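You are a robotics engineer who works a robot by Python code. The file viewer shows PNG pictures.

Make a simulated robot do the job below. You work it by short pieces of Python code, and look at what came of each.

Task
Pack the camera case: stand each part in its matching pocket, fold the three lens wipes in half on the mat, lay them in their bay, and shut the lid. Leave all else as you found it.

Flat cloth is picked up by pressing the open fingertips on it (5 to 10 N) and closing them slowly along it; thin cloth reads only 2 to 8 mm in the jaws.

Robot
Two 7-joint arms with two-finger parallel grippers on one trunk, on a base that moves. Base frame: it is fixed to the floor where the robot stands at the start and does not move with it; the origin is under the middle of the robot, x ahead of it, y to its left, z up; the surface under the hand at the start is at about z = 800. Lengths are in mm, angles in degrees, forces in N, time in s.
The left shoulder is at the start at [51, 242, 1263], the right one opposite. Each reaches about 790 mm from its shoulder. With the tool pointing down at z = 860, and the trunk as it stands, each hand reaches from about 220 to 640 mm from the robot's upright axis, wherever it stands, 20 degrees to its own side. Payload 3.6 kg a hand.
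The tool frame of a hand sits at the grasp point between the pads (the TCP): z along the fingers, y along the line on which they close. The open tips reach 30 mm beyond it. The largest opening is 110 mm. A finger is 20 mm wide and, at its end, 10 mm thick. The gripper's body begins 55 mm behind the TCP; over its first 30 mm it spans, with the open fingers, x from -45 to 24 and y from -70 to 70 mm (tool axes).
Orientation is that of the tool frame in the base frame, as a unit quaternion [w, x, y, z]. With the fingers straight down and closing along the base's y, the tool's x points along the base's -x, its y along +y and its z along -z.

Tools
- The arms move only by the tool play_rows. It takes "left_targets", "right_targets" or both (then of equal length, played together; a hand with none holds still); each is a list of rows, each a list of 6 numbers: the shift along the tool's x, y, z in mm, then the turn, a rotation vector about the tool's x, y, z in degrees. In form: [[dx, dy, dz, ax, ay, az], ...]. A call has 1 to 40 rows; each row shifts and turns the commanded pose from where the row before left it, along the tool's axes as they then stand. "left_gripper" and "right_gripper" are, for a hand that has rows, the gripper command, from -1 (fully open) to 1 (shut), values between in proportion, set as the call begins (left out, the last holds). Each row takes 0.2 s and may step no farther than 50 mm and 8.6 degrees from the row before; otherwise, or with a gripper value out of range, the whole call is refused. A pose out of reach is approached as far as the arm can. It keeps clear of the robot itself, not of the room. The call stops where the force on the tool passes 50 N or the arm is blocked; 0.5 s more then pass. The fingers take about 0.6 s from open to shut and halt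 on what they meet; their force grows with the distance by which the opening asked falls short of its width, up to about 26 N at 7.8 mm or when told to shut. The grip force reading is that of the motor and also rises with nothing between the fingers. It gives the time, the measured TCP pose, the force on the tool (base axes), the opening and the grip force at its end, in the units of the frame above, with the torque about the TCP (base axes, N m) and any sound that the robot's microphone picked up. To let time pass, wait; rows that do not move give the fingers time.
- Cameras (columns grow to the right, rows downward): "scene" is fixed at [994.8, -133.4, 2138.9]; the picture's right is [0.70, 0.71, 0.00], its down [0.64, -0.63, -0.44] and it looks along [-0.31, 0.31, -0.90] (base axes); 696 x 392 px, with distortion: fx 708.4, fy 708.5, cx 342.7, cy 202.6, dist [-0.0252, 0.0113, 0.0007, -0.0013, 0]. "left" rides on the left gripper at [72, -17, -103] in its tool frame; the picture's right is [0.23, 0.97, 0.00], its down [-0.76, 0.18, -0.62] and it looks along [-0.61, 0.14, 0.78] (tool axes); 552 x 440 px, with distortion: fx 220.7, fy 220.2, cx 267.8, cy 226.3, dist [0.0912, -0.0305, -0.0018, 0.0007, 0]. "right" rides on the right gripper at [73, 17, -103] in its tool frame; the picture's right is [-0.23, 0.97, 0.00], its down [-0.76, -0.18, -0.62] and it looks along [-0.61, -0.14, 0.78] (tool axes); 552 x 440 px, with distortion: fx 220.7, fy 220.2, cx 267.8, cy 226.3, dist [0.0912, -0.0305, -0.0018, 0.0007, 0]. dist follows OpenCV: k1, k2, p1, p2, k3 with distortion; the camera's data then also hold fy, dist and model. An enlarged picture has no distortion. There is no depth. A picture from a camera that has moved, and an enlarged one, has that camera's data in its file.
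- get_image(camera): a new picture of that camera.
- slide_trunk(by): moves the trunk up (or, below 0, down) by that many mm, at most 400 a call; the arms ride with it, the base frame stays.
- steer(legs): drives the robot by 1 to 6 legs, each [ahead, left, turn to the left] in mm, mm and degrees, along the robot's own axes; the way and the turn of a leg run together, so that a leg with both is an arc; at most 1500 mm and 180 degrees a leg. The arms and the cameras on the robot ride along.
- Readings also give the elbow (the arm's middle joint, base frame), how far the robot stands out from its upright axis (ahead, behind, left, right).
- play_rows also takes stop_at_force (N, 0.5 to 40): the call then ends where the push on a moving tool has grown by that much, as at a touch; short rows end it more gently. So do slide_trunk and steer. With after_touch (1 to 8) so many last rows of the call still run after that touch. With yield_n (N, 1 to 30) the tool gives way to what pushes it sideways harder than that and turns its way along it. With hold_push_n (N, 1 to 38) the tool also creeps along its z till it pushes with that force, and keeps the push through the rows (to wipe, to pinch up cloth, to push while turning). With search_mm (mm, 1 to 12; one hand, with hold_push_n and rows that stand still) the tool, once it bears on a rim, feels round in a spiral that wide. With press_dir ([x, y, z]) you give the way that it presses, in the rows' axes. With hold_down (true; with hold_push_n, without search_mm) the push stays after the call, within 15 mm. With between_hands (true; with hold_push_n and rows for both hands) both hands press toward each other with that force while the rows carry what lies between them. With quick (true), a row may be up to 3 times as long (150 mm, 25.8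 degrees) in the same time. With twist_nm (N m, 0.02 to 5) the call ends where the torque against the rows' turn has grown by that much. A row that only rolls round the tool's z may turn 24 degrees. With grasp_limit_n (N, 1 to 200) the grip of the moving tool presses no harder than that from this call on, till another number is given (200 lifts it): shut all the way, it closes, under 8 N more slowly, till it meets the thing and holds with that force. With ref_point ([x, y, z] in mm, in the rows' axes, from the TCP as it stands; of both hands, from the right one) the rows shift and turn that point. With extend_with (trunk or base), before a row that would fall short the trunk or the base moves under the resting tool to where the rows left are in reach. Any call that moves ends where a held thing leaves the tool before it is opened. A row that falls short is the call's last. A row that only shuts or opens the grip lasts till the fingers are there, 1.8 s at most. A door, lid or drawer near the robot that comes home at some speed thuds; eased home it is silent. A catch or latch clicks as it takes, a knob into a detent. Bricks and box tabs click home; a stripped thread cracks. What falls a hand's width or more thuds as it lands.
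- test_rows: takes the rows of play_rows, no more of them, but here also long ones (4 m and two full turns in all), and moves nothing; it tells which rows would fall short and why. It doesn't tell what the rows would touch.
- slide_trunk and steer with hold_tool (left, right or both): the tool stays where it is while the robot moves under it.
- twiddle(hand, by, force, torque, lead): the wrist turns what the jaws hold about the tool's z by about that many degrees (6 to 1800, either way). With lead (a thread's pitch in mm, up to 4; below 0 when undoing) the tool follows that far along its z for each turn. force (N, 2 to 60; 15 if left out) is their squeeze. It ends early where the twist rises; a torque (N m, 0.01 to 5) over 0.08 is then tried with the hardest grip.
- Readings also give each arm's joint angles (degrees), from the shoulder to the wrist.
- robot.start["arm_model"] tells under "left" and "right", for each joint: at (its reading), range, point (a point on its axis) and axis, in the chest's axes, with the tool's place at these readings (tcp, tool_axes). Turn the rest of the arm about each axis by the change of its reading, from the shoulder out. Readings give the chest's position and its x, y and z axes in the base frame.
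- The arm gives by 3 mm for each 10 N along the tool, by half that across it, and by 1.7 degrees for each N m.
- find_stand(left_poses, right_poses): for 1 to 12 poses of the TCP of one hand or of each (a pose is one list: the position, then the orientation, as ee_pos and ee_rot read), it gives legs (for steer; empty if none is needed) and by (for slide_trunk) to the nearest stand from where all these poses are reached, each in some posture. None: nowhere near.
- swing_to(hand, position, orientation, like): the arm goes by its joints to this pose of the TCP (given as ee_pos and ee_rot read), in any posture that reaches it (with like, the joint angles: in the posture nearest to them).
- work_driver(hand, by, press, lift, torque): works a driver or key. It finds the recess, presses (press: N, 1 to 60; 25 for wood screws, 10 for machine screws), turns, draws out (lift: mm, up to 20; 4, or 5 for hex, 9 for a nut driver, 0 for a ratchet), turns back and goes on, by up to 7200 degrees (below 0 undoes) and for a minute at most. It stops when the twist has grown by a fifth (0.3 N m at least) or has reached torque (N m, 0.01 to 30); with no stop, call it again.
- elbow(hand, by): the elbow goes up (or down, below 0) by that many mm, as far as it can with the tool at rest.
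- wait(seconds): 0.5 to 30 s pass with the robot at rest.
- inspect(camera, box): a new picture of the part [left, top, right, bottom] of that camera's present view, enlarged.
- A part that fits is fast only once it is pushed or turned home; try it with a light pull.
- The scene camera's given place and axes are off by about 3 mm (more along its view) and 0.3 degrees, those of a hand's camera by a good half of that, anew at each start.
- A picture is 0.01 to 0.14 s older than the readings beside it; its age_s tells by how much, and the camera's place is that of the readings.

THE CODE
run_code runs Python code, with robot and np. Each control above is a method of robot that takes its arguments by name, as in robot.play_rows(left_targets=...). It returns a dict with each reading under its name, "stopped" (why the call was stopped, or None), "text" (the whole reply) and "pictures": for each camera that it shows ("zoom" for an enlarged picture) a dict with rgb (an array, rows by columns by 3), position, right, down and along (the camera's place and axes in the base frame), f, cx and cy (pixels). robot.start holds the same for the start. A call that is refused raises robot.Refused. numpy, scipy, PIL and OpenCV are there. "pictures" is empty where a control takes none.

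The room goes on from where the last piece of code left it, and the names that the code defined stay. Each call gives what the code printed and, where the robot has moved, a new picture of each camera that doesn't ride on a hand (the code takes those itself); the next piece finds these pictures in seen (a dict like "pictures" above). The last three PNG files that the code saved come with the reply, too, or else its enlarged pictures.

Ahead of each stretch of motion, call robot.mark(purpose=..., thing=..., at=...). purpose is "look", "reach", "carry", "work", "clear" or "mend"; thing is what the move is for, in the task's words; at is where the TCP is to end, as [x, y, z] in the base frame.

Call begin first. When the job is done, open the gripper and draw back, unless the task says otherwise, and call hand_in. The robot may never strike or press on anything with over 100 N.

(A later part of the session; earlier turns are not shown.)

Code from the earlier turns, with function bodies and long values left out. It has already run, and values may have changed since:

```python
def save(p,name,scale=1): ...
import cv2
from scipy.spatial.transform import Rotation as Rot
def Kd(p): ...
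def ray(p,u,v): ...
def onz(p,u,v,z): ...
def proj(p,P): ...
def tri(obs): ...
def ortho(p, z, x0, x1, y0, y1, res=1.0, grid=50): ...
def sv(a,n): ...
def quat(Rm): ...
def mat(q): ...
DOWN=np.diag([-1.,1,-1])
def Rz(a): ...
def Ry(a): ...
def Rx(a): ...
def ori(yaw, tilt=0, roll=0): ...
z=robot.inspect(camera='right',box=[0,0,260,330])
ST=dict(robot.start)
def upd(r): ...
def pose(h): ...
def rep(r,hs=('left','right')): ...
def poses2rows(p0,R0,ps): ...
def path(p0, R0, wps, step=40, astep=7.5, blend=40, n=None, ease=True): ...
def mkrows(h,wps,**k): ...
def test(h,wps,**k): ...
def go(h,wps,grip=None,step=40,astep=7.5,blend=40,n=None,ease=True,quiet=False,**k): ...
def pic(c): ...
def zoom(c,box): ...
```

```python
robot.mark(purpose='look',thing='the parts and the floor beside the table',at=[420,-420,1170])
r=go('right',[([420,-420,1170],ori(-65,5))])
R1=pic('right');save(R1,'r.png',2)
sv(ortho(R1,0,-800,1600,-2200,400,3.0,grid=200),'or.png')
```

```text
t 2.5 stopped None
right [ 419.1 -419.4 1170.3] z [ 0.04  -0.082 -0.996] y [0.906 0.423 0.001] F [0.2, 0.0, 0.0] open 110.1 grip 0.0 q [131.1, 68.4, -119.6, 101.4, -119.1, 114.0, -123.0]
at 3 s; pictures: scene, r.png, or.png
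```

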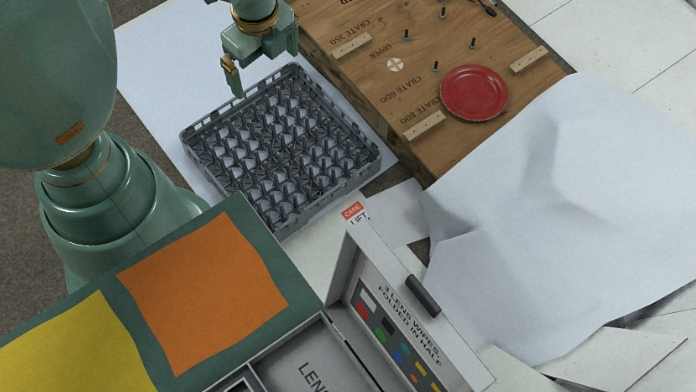

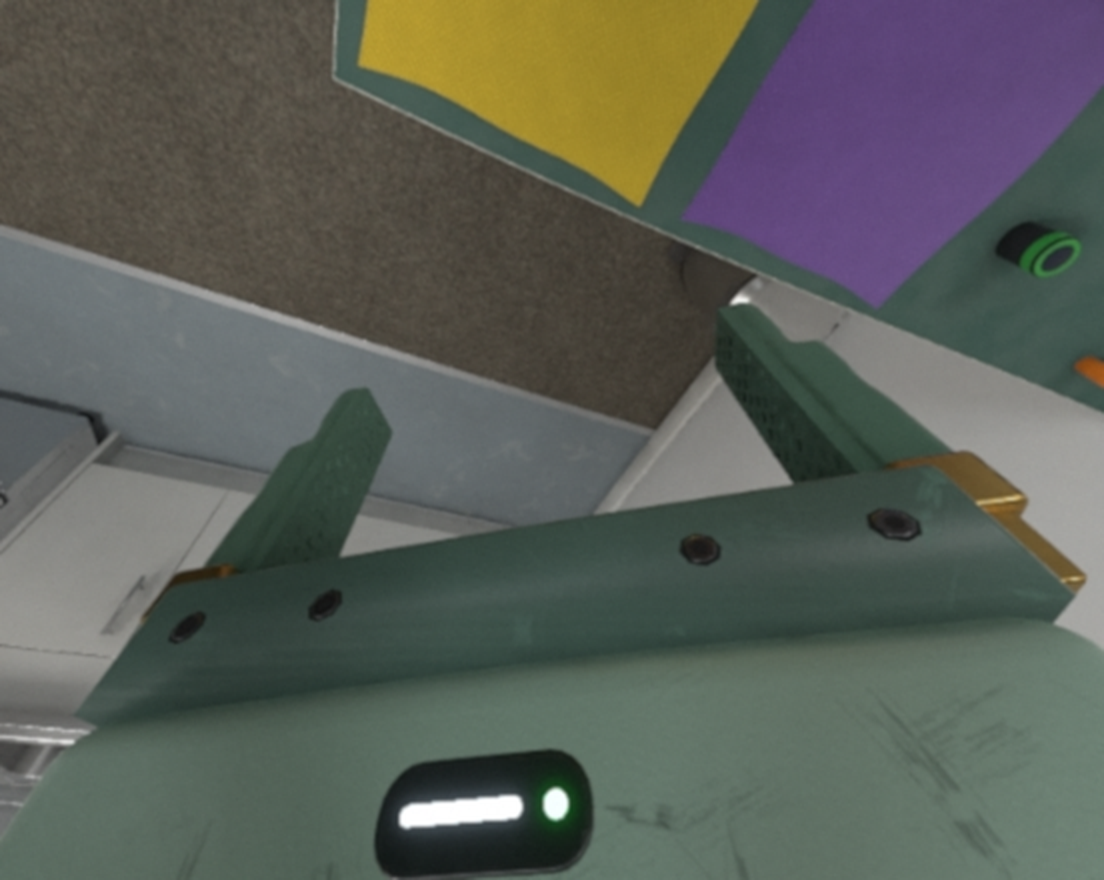

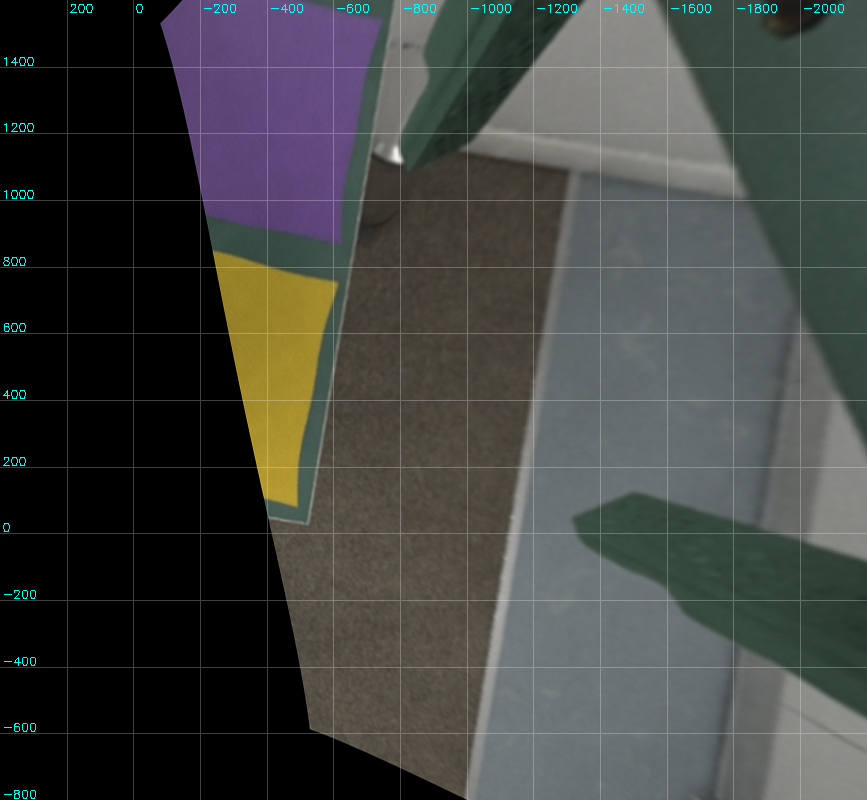

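```python
z=zoom('right',[310,90,450,210]);save(z,'z1.png',1.8)
z2=zoom('right',[432,70,552,230]);save(z2,'z2.png',1.8)
z3=zoom('right',[0,0,330,300]);save(z3,'z3.png',1.8)
print(onz(R1,342,135,0),onz(R1,360,152,0),onz(R1,327,214,0),onz(R1,358,183,0))
print(onz(R1,168,39,800),onz(R1,552,206,800),onz(R1,508,124,800),onz(R1,540,184,800))
```

```text
[ 938.37848278 -739.32444668    0.        ] [1087.20236091 -812.35161194    0.        ] [ 1085.43445315 -1302.56509534     0.        ] [ 1180.92571276 -1011.10082653     0.        ]
[ 265.96360476 -406.46408522  800.        ] [1214.71175338 -563.45282235  800.        ] [ 909.75101227 -410.55696574  800.        ] [1114.64732148 -513.63052057  800.        ]
at 3 s; pictures: z1.png, z2.png, z3.png
```

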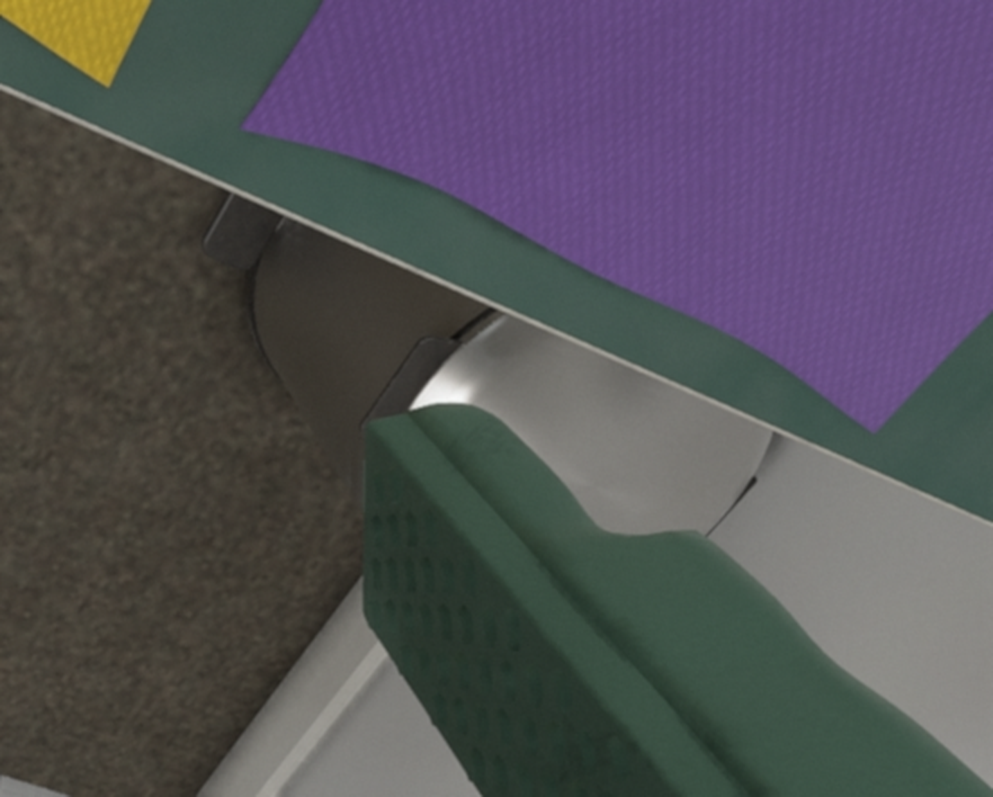

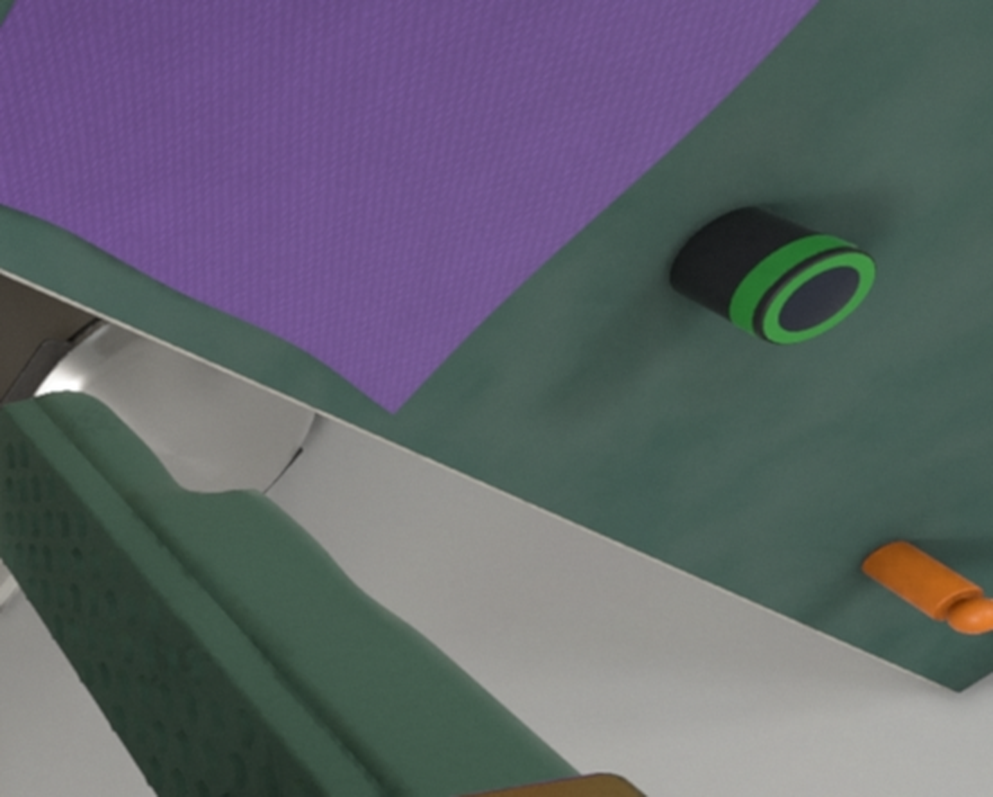

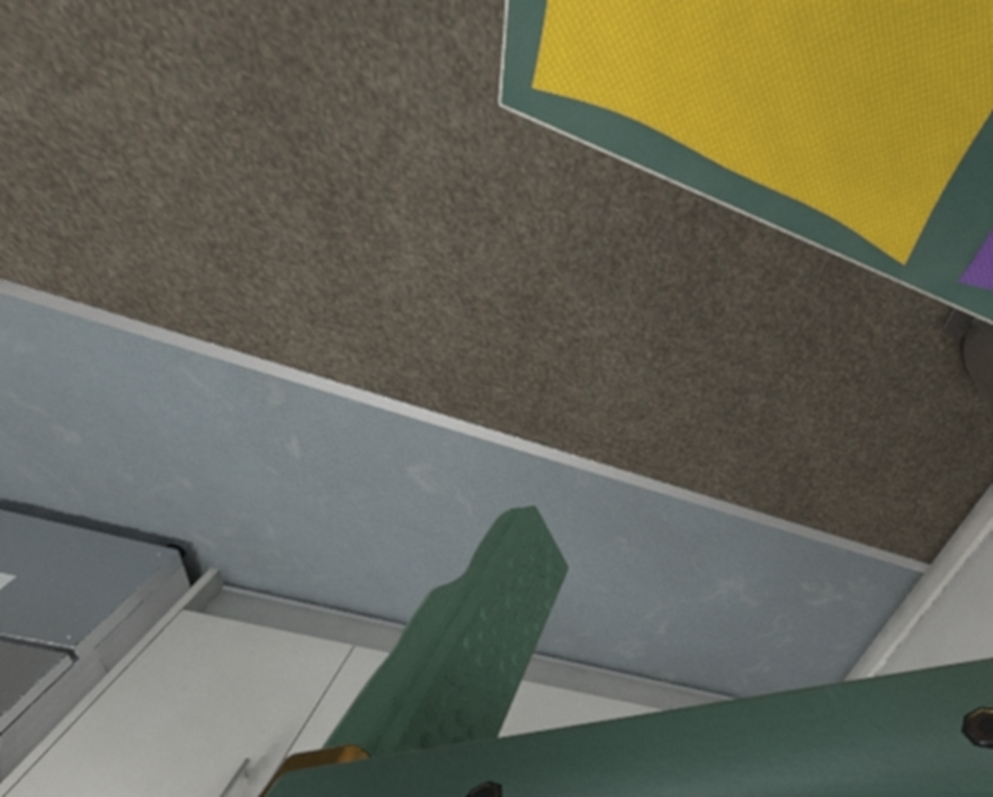

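```python
zs=zoom('scene',[0,0,330,392]);print(zs['rgb'].shape,{k:v for k,v in zs.items() if k!='rgb'})
im=cv2.resize(np.asarray(zs['rgb']).astype(np.uint8),None,fx=2.5,fy=2.5,interpolation=cv2.INTER_CUBIC)
sv(im.copy(),'z0.png')
for zz in range(0,1400,100):
    q=proj(zs,[0,0,zz])[0]*2.5;cv2.circle(im,(int(q[0]),int(q[1])),3,(255,0,0),-1);cv2.putText(im,str(zz),(int(q[0])+4,int(q[1])),0,0.45,(255,255,0),1)
a=np.linspace(0,2*np.pi,100)
for zz,rr in [(200,290),(600,170),(800,130),(1100,170)]:
    q=proj(zs,np.stack([rr*np.cos(a),rr*np.sin(a),a*0+zz],1))*2.5
    cv2.polylines(im,[q.astype(np.int32)],True,(255,0,255),1)
sv(im,'z1.png')
```

```text
(390, 696, 3) {'position': array([ 994.8, -133.4, 2138.9]), 'right': array([0.705 , 0.7092, 0.    ]), 'down': array([ 0.6357, -0.632 , -0.4432]), 'along': array([-0.3143,  0.3125, -0.8964]), 'f': 700.0, 'cx': 361.9, 'cy': 201.4, 'age_s': 0.087}
at 3 s; pictures: z0.png, z1.png
```

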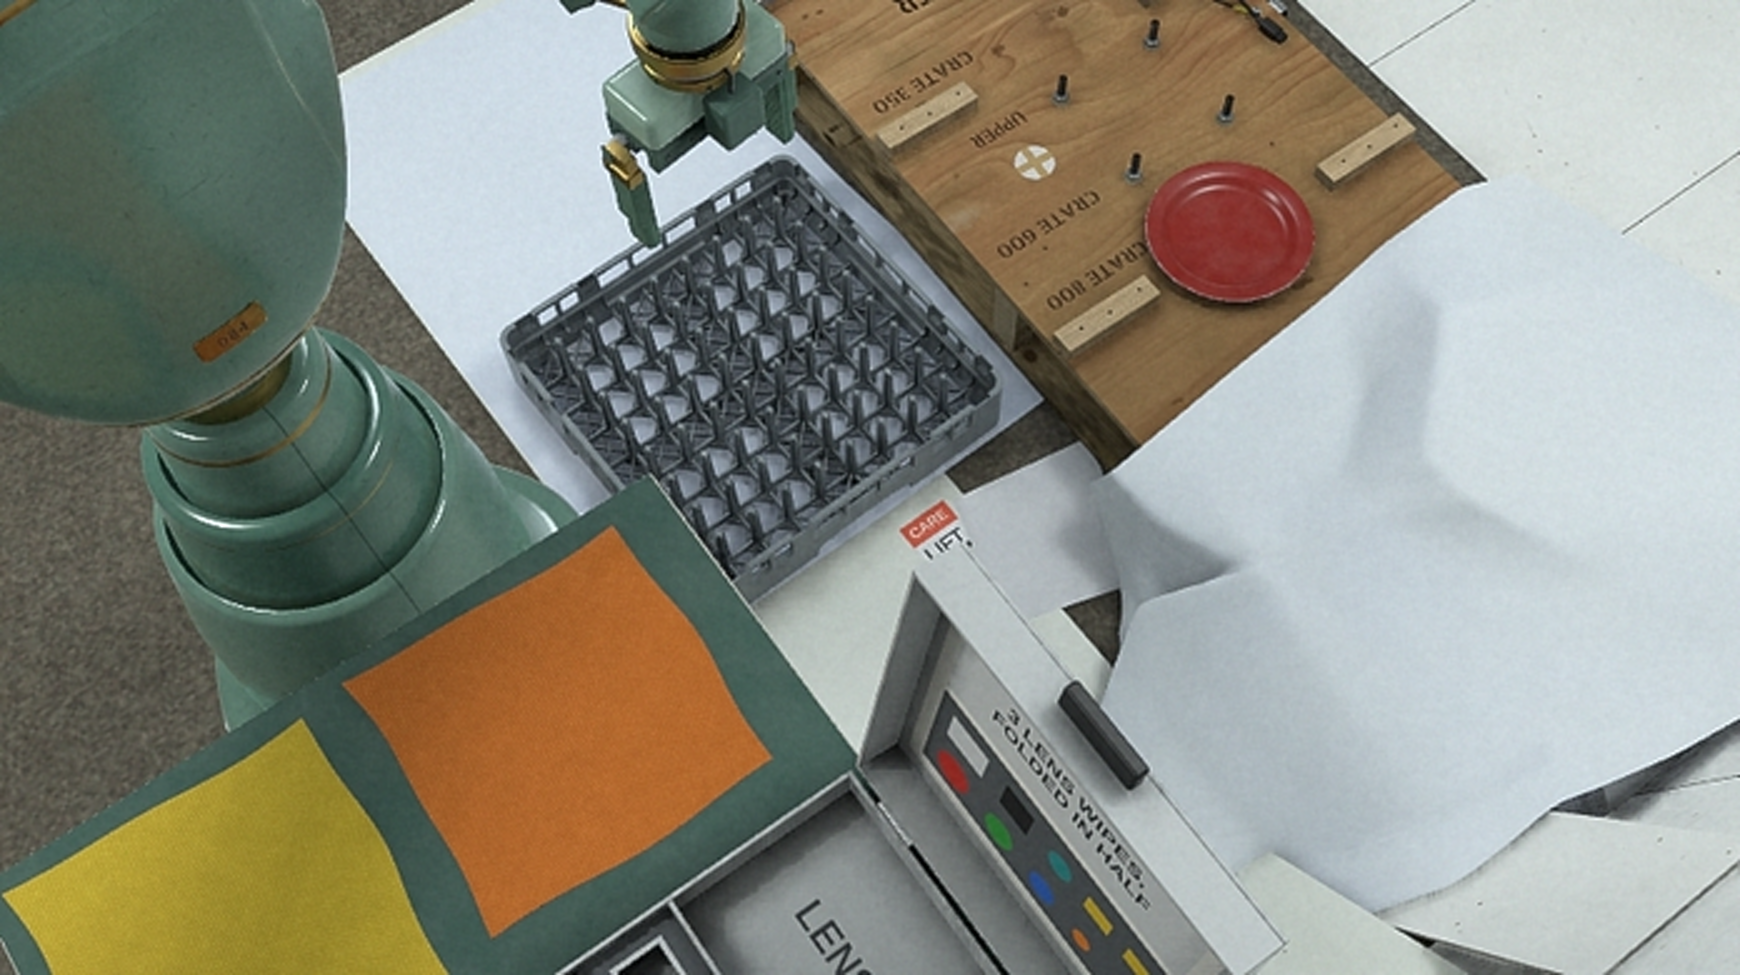

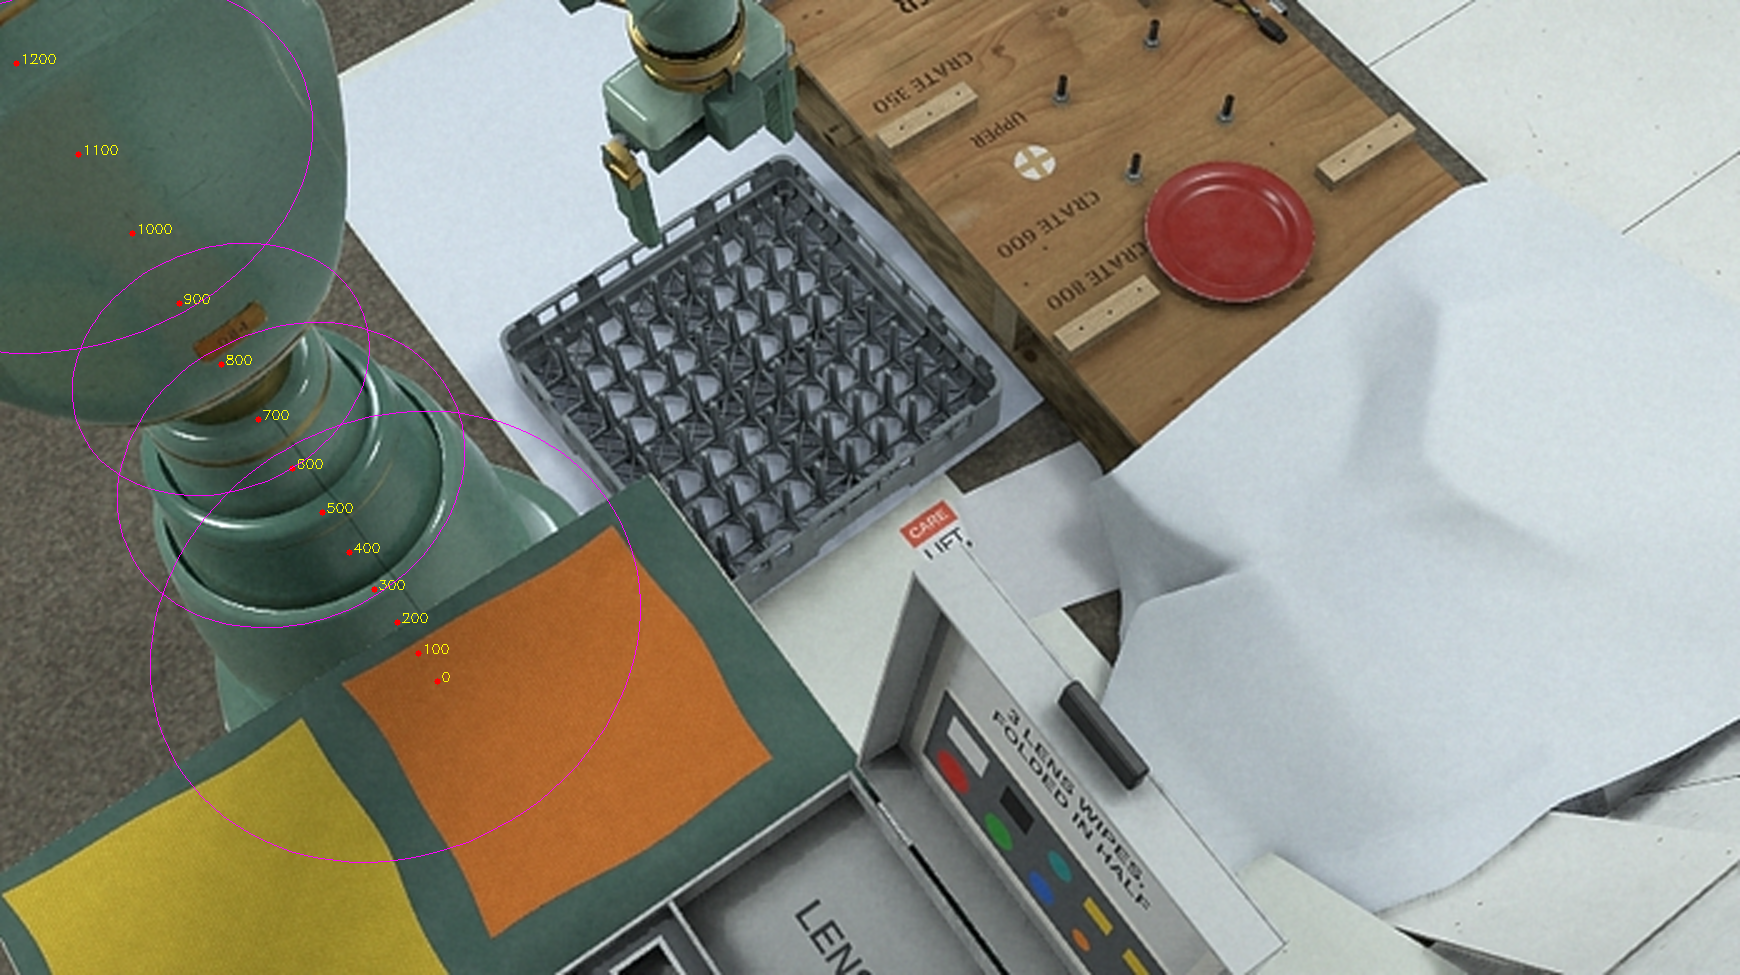

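```python
TH=-9.2
def uw(p): 
    p=np.array(p,float);q=p.copy();c,s=np.cos(np.radians(TH)),np.sin(np.radians(TH))
    q[...,0]=c*p[...,0]+s*p[...,1];q[...,1]=-s*p[...,0]+c*p[...,1];return q
def xy(p):
    p=np.array(p,float);q=p.copy();c,s=np.cos(np.radians(TH)),np.sin(np.radians(TH))
    q[...,0]=c*p[...,0]-s*p[...,1];q[...,1]=s*p[...,0]+c*p[...,1];return q
def Vm(t):
    if abs(t)<1e-6: return np.eye(2)
    return np.array([[np.sin(t)/t,-(1-np.cos(t))/t],[(1-np.cos(t))/t,np.sin(t)/t]])
def R2(a): a=np.radians(a);return np.array([[np.cos(a),-np.sin(a)],[np.sin(a),np.cos(a)]])
def legs_to(stands,start=None):
    # stands: (u,w,heading in table frame)
    x,y,h=ST['robot x, y, heading'] if start is None else start
    p=np.array([x,y]);legs=[];tr=[]
    for u,w,hh in stands:
        p1=xy([u,w]);h1=hh+TH;t=np.radians(h1-h)
        v=np.linalg.solve(Vm(t),R2(-h)@(p1-p));legs.append([float(v[0]),float(v[1]),float(h1-h)])
        for s in np.linspace(0,1,30): tr.append(list(uw(p+R2(h)@Vm(t*s)@(v*s)))+[h+np.degrees(t*s)-TH])
        p,h=p1,h1
    return legs,np.array(tr)
def stand():
    x,y,h=ST['robot x, y, heading'];return np.round(list(uw([x,y]))+[h-TH],1)
legs,tr=legs_to([(90,-600,38),(620,-670,90)])
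print(np.round(legs,1),'corner clearance',np.min(np.linalg.norm(tr[:,:2]-[327,-358],axis=1)),tr[:,1].min(),tr[:,0].min())
for h in('left','right'):
    p=pose(h)[0][:2];hp=np.array([t[:2]+R2(t[2])@p for t in tr]);print(h,np.round(hp[::6]).tolist())
print(ST['stands out'],ST['right_elbow'])
robot.mark(purpose='reach',thing='the parts, from the long side of the table',at=list(xy([1040,-250,1170])))
r=upd(robot.steer(legs=legs[:1]));print(r['text']);print(stand())
R2p=pic('right');L2p=pic('left');save(R2p,'r.png',2);save(L2p,'l.png',2)
```

```text
[[-160.7 -595.1   28.8]
 [ 175.4 -524.9   52. ]] corner clearance 303.1725578789522 -701.4021962024094 -6.541343420529195
left [[355.0, 339.0], [312.0, 247.0], [278.0, 150.0], [255.0, 51.0], [242.0, -50.0], [239.0, -135.0], [251.0, -169.0], [268.0, -200.0], [291.0, -228.0], [319.0, -251.0]]
right [[481.0, -344.0], [508.0, -419.0], [542.0, -492.0], [584.0, -560.0], [633.0, -624.0], [678.0, -672.0], [782.0, -615.0], [874.0, -540.0], [950.0, -448.0], [1007.0, -344.0]]
[490.0, 320.0, 550.0, 590.0] [171.0, -522.9, 1333.0]
t: 7.2
left_ee_pos: [212.8, -158.1, 1204.5]
left_ee_rot: [-0.002, -0.252, 0.968, 0.002]
left_contact_force: [-0.2, 0.1, 0.0]
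left_ft_torque: [0.0, -0.04, 0.0]
left_opening: 110.1
left_grasp_force: 0.0
left_joint angles: [112.7, 58.1, -86.7, 112.8, 153.0, -130.0, 103.6]
left_elbow: [-47.0, -56.0, 1322.1]
right_ee_pos: [567.2, -755.6, 1168.8]
right_ee_rot: [0.044, 0.305, 0.951, -0.013]
right_contact_force: [0.0, 0.3, 0.0]
right_ft_torque: [-0.04, 0.01, -0.01]
right_opening: 110.1
right_grasp_force: 0.1
right_joint angles: [134.2, 71.7, -119.7, 105.7, -121.0, 116.7, -123.0]
right_elbow: [388.8, -983.0, 1329.2]
trunk travel left (down, up): [-378.0, 385.0]
robot x, y, heading: [-7.9, -597.4, 29.5]
stands out: [490.0, 310.0, 560.0, 600.0]
chest position: [20.9, -581.5, 1264.4]
chest axes: [[0.8676, 0.4896, -0.0871], [-0.4915, 0.8709, -0.0005], [0.0756, 0.0433, 0.9962]]
[  87.7 -591.    38.7]
at 7 s; pictures: scene, r.png, l.png
```

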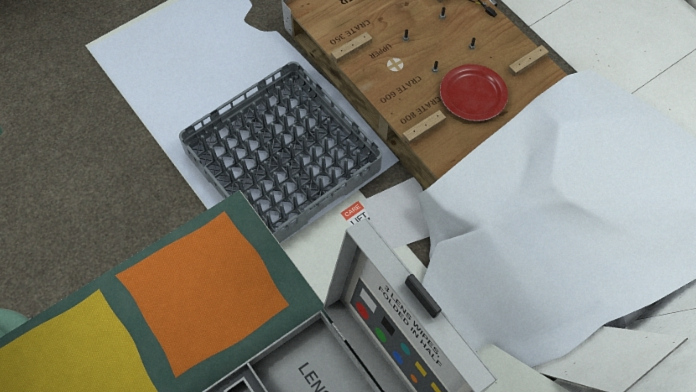

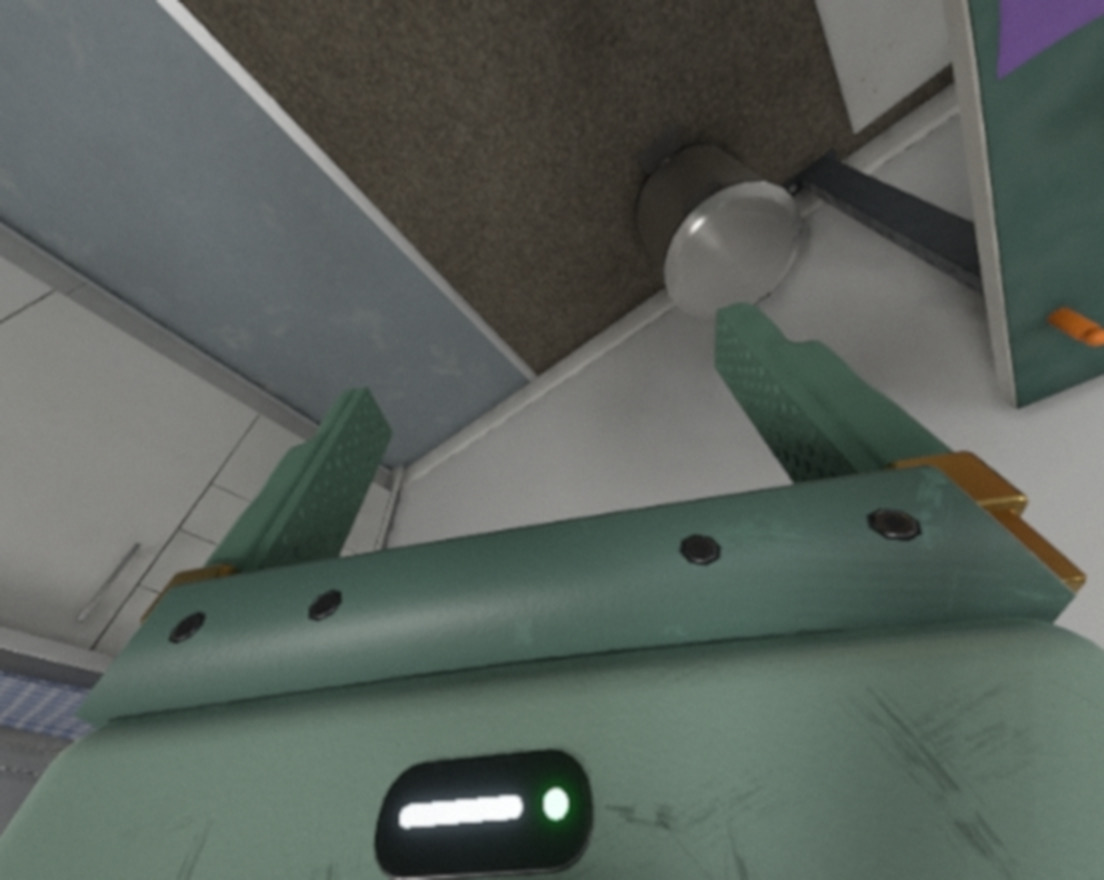

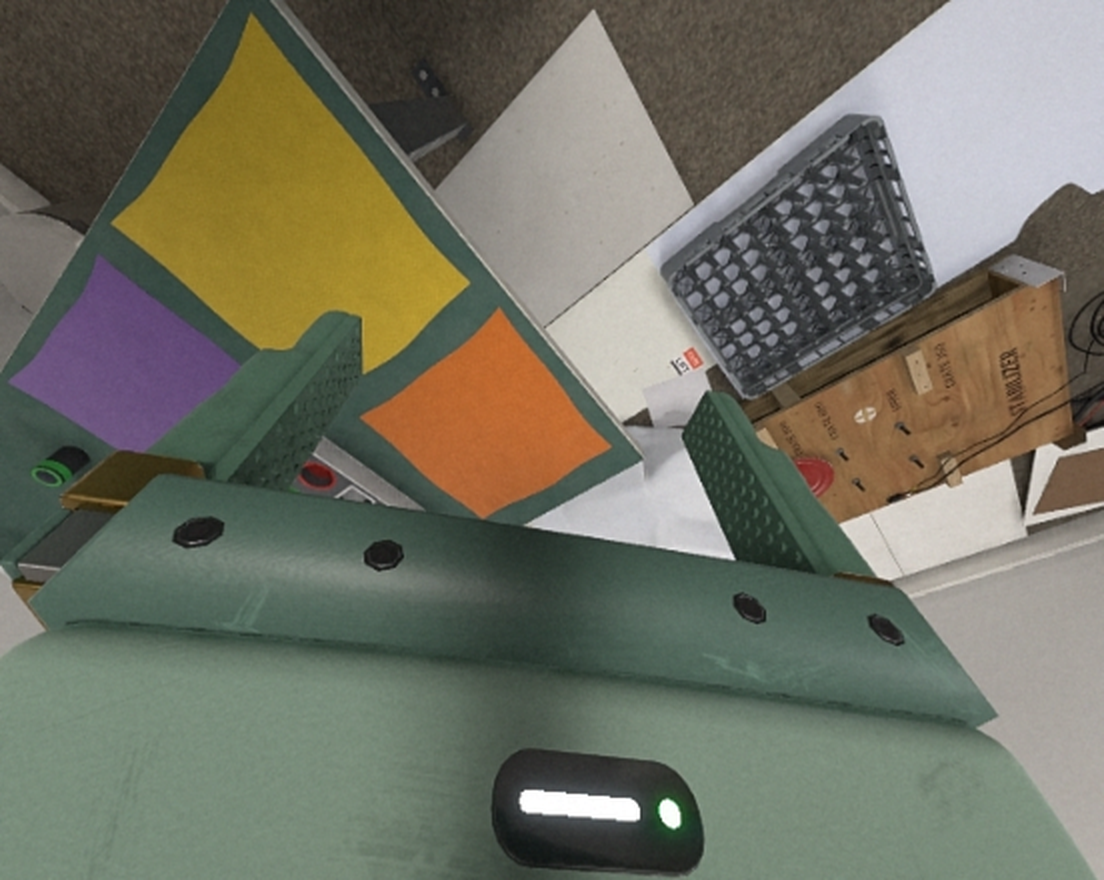

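```python
def orthoT(p,z,u0,u1,w0,w1,res=1.0,grid=50):
    # table view: right = +u, up = +w
    us=np.arange(u0,u1,res);ws=np.arange(w1,w0,-res)
    W,U=np.meshgrid(ws,us,indexing='ij')
    P=xy(np.stack([U,W,np.full_like(U,z,dtype=float)],-1).reshape(-1,3))
    K,d=Kd(p);Rm=np.array([p['right'],p['down'],p['along']],float)
    Q=(P-np.array(p['position']))@np.linalg.inv(Rm)
    x=Q[:,0]/Q[:,2];y=Q[:,1]/Q[:,2];r2=x*x+y*y
    k=1+d[0]*r2+d[1]*r2**2+d[4]*r2**3
    xd=x*k+2*d[2]*x*y+d[3]*(r2+2*x*x);yd=y*k+d[2]*(r2+2*y*y)+2*d[3]*x*y
    u=K[0,0]*xd+K[0,2];v=K[1,1]*yd+K[1,2]
    bad=(Q[:,2]<=0)|((r2>2.9)&(d[0]!=0));u[bad]=-100
    im=cv2.remap(np.asarray(p['rgb']).astype(np.uint8),u.reshape(U.shape).astype(np.float32),v.reshape(U.shape).astype(np.float32),cv2.INTER_CUBIC)
    im=np.ascontiguousarray(im)
    if grid:
        ov=im.copy()
        for g in range(int(np.ceil(w0/grid))*grid,int(w1),grid):
            r=int(round((w1-g)/res));cv2.line(ov,(0,r),(im.shape[1],r),(255,255,255),1)
            for a in(im,ov):cv2.putText(a,str(g),(2,r-2),0,0.4,(0,255,255),1)
        for g in range(int(np.ceil(u0/grid))*grid,int(u1),grid):
            c=int(round((g-u0)/res));cv2.line(ov,(c,0),(c,im.shape[0]),(255,255,255),1)
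            for a in(im,ov):cv2.putText(a,str(g),(c+2,12),0,0.4,(0,255,255),1)
        im=cv2.addWeighted(im,0.8,ov,0.2,0)
    return im
zl=zoom('left',[150,0,330,140]);save(zl,'z1.png',1.6)
sv(orthoT(L2p,0,-200,1400,-800,600,1.6,100),'ol.png')
sv(orthoT(R2p,0,300,1500,-1200,0,1.4,100),'or.png')
```

```text
at 7 s; pictures: z1.png, ol.png, or.png
```

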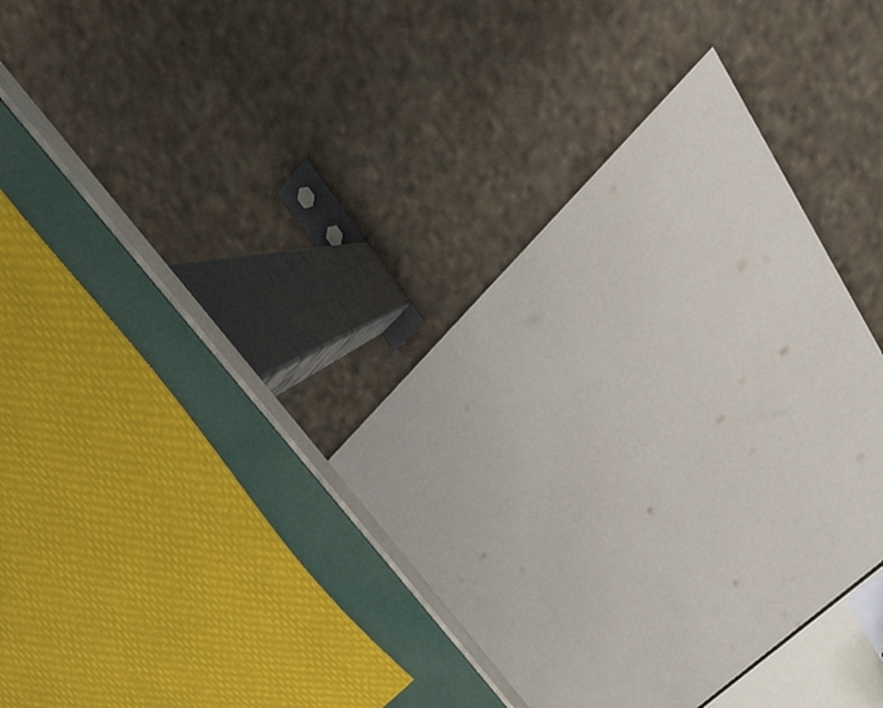

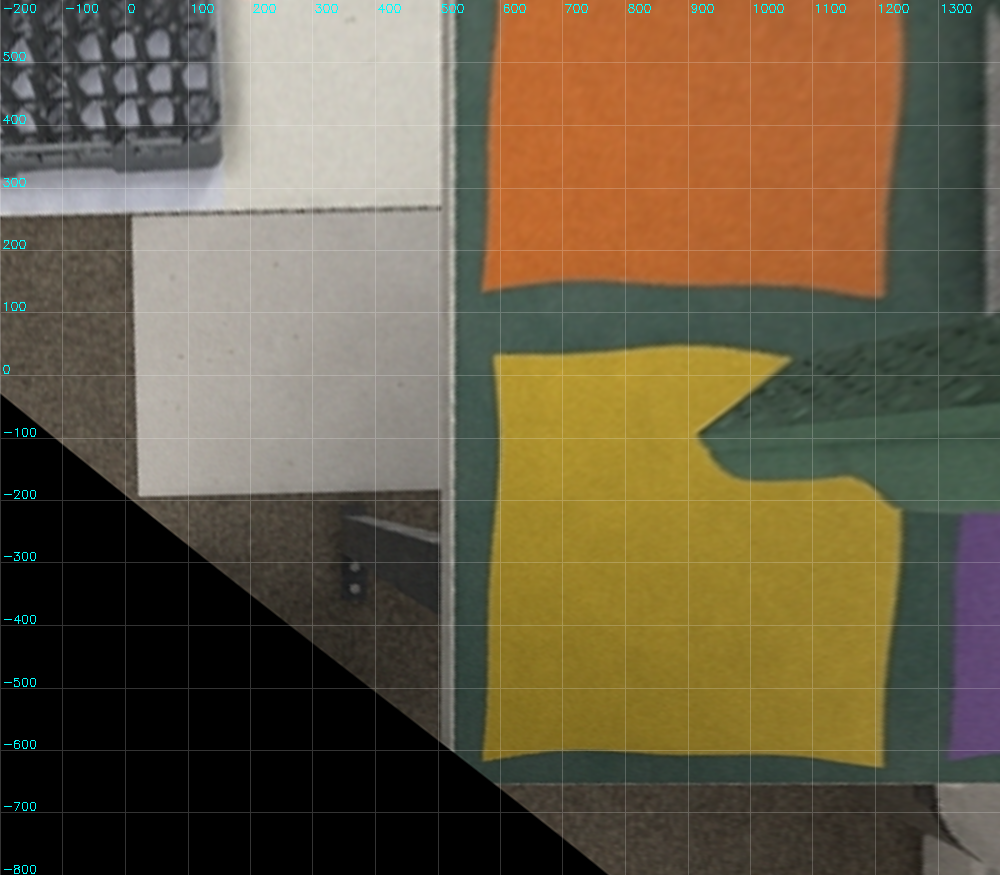

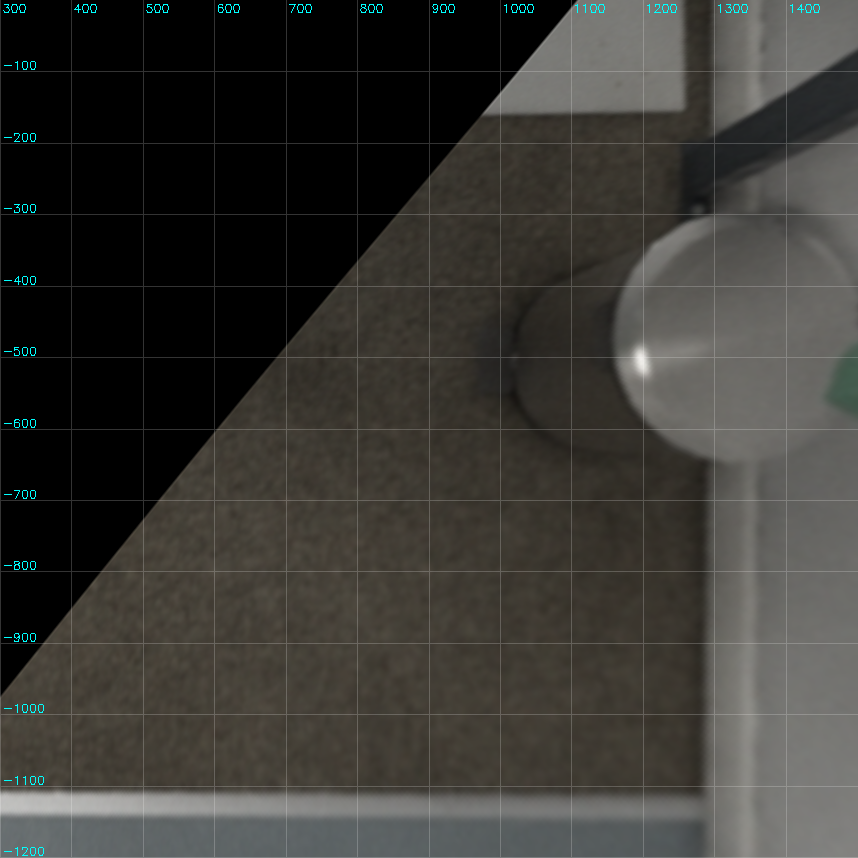

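```python
legs,tr=legs_to([(625,-650,90)])
print(np.round(legs,1),'clear',np.min(np.linalg.norm(tr[:,:2]-[350,-360],axis=1)))
r=upd(robot.steer(legs=legs));print(r['text']);print(stand())
R3=pic('right');L3=pic('left');save(R3,'r.png',2);save(L3,'l.png',2)
sv(orthoT(R3,800,600,1350,-450,350,0.75,50),'or.png')
```

```text
[[ 185.5 -527.3   51.3]] clear 317.79452844151183
t: 10.7
left_ee_pos: [319.4, -300.6, 1204.4]
left_ee_rot: [-0.003, -0.644, 0.765, 0.001]
left_contact_force: [0.4, 0.1, 0.2]
left_ft_torque: [0.0, 0.04, 0.0]
left_opening: 110.1
left_grasp_force: 0.1
left_joint angles: [112.7, 58.1, -86.7, 112.8, 153.0, -129.9, 103.6]
left_elbow: [75.0, -438.0, 1322.1]
right_ee_pos: [1006.7, -401.9, 1168.0]
right_ee_rot: [0.044, -0.133, 0.99, 0.007]
right_contact_force: [0.1, 0.2, -0.1]
right_ft_torque: [-0.03, 0.01, 0.0]
right_opening: 110.1
right_grasp_force: 0.2
right_joint angles: [134.2, 71.7, -119.7, 105.7, -121.0, 116.7, -123.0]
right_elbow: [1069.0, -684.1, 1329.1]
trunk travel left (down, up): [-378.0, 385.0]
robot x, y, heading: [522.5, -749.8, 80.4]
stands out: [490.0, 290.0, 560.0, 600.0]
chest position: [527.2, -716.5, 1264.4]
chest axes: [[0.1664, 0.9822, -0.0875], [-0.9859, 0.1671, 0.0007], [0.0153, 0.0861, 0.9962]]
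[ 635.7 -656.6   89.6]
at 11 s; pictures: scene, r.png, l.png, or.png
```

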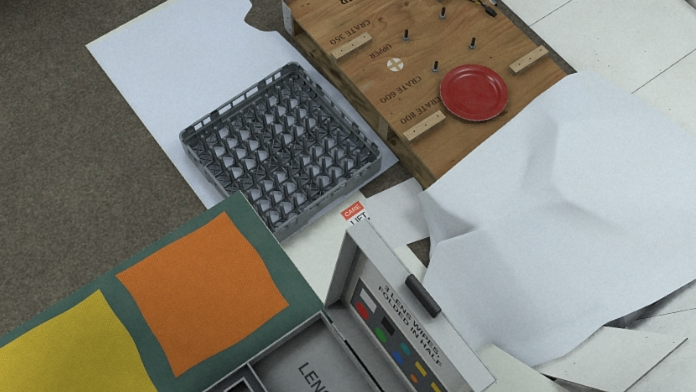

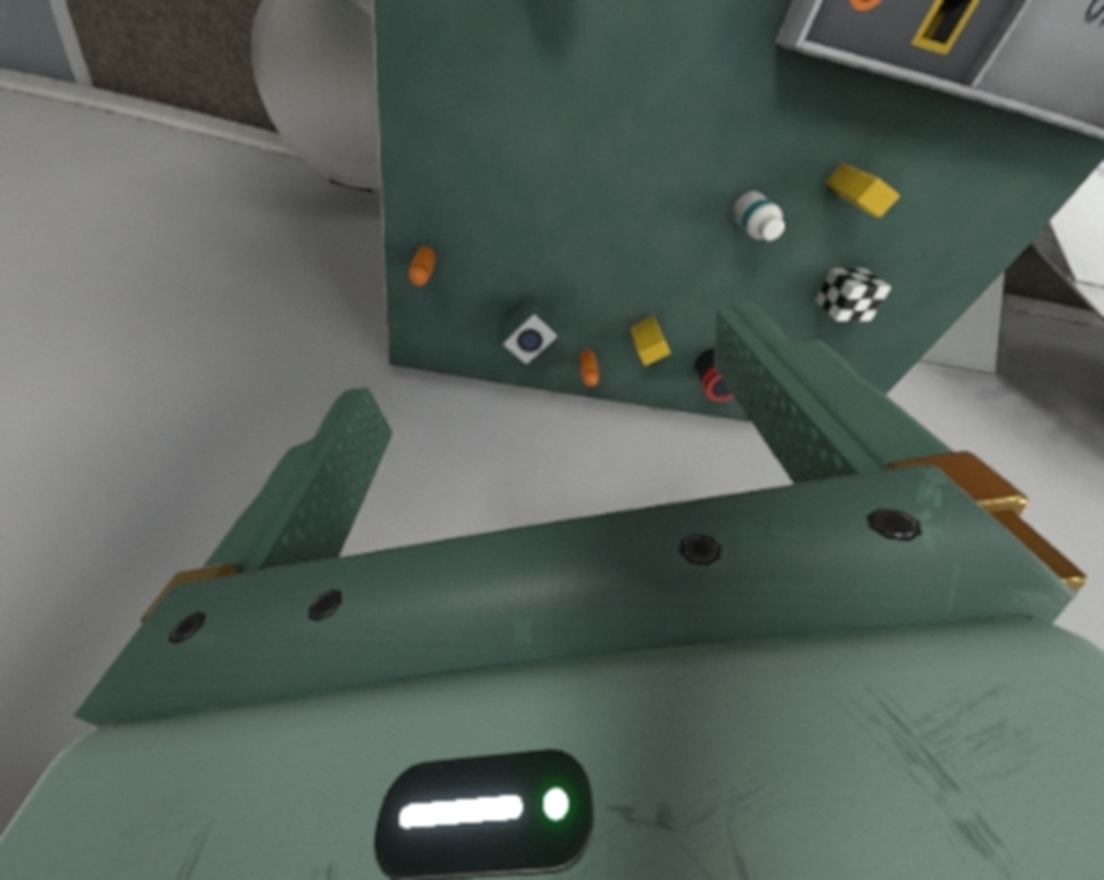

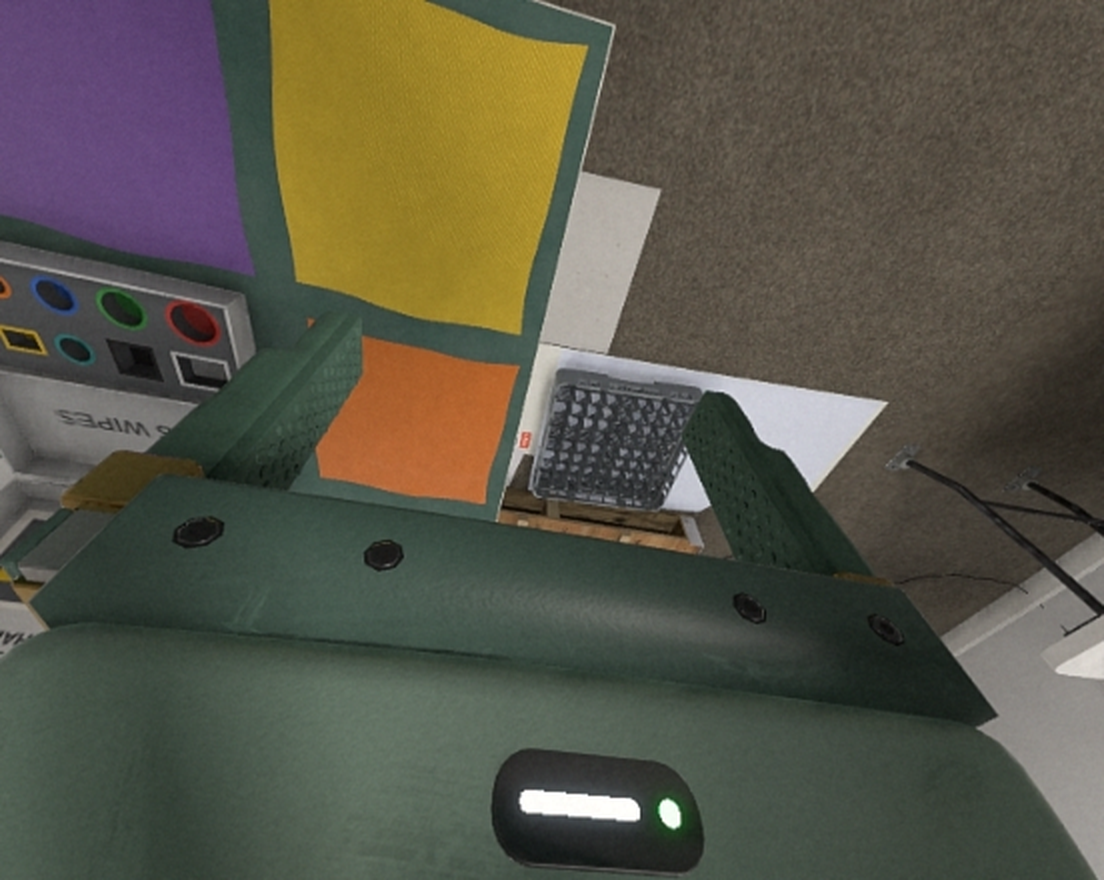

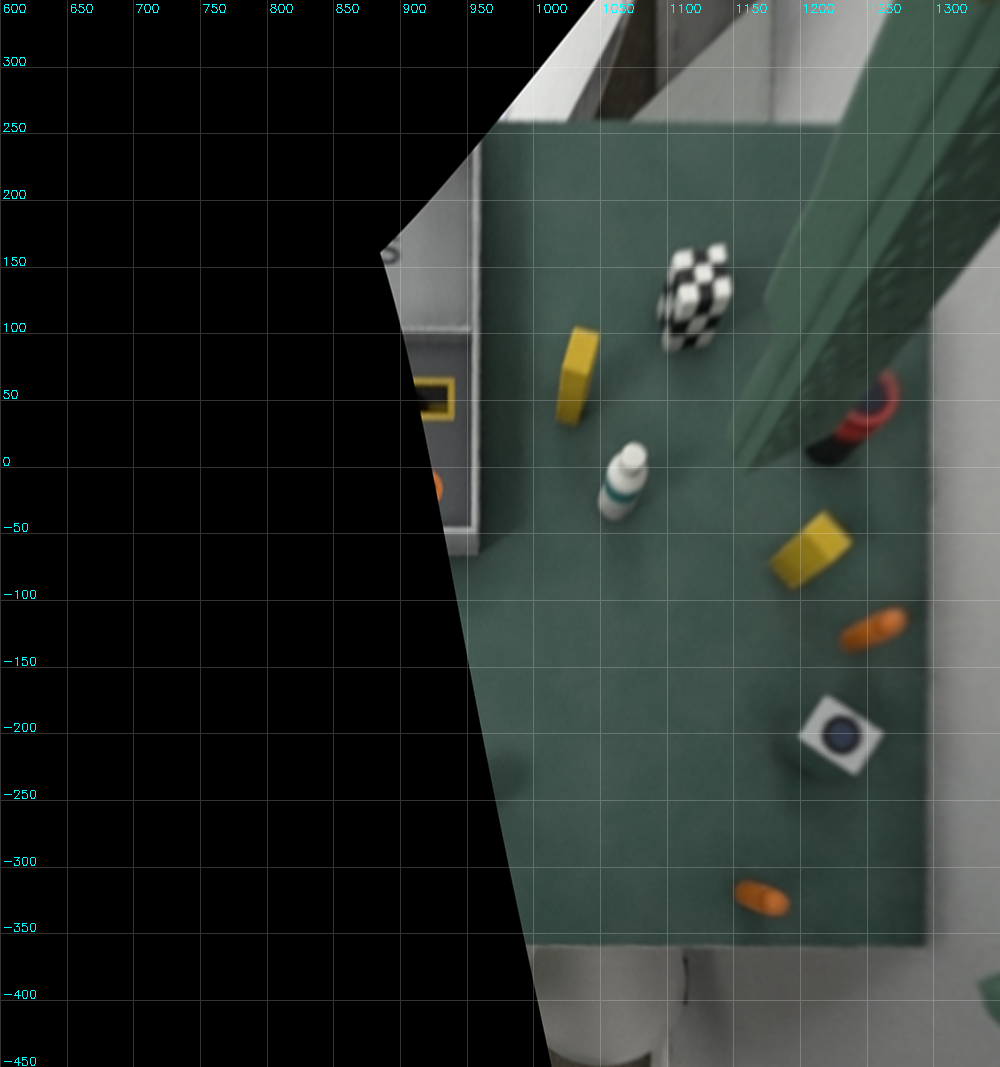

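```python
Z3a=zoom('right',[330,60,470,215]);save(Z3a,'z1.png',2)
Z3b=zoom('right',[190,100,350,215]);save(Z3b,'z2.png',2)
Z3c=zoom('left',[0,110,160,260]);save(Z3c,'z3.png',2)
Z3d=zoom('right',[380,0,552,110])
```

```text
at 11 s; pictures: z1.png, z2.png, z3.png
```

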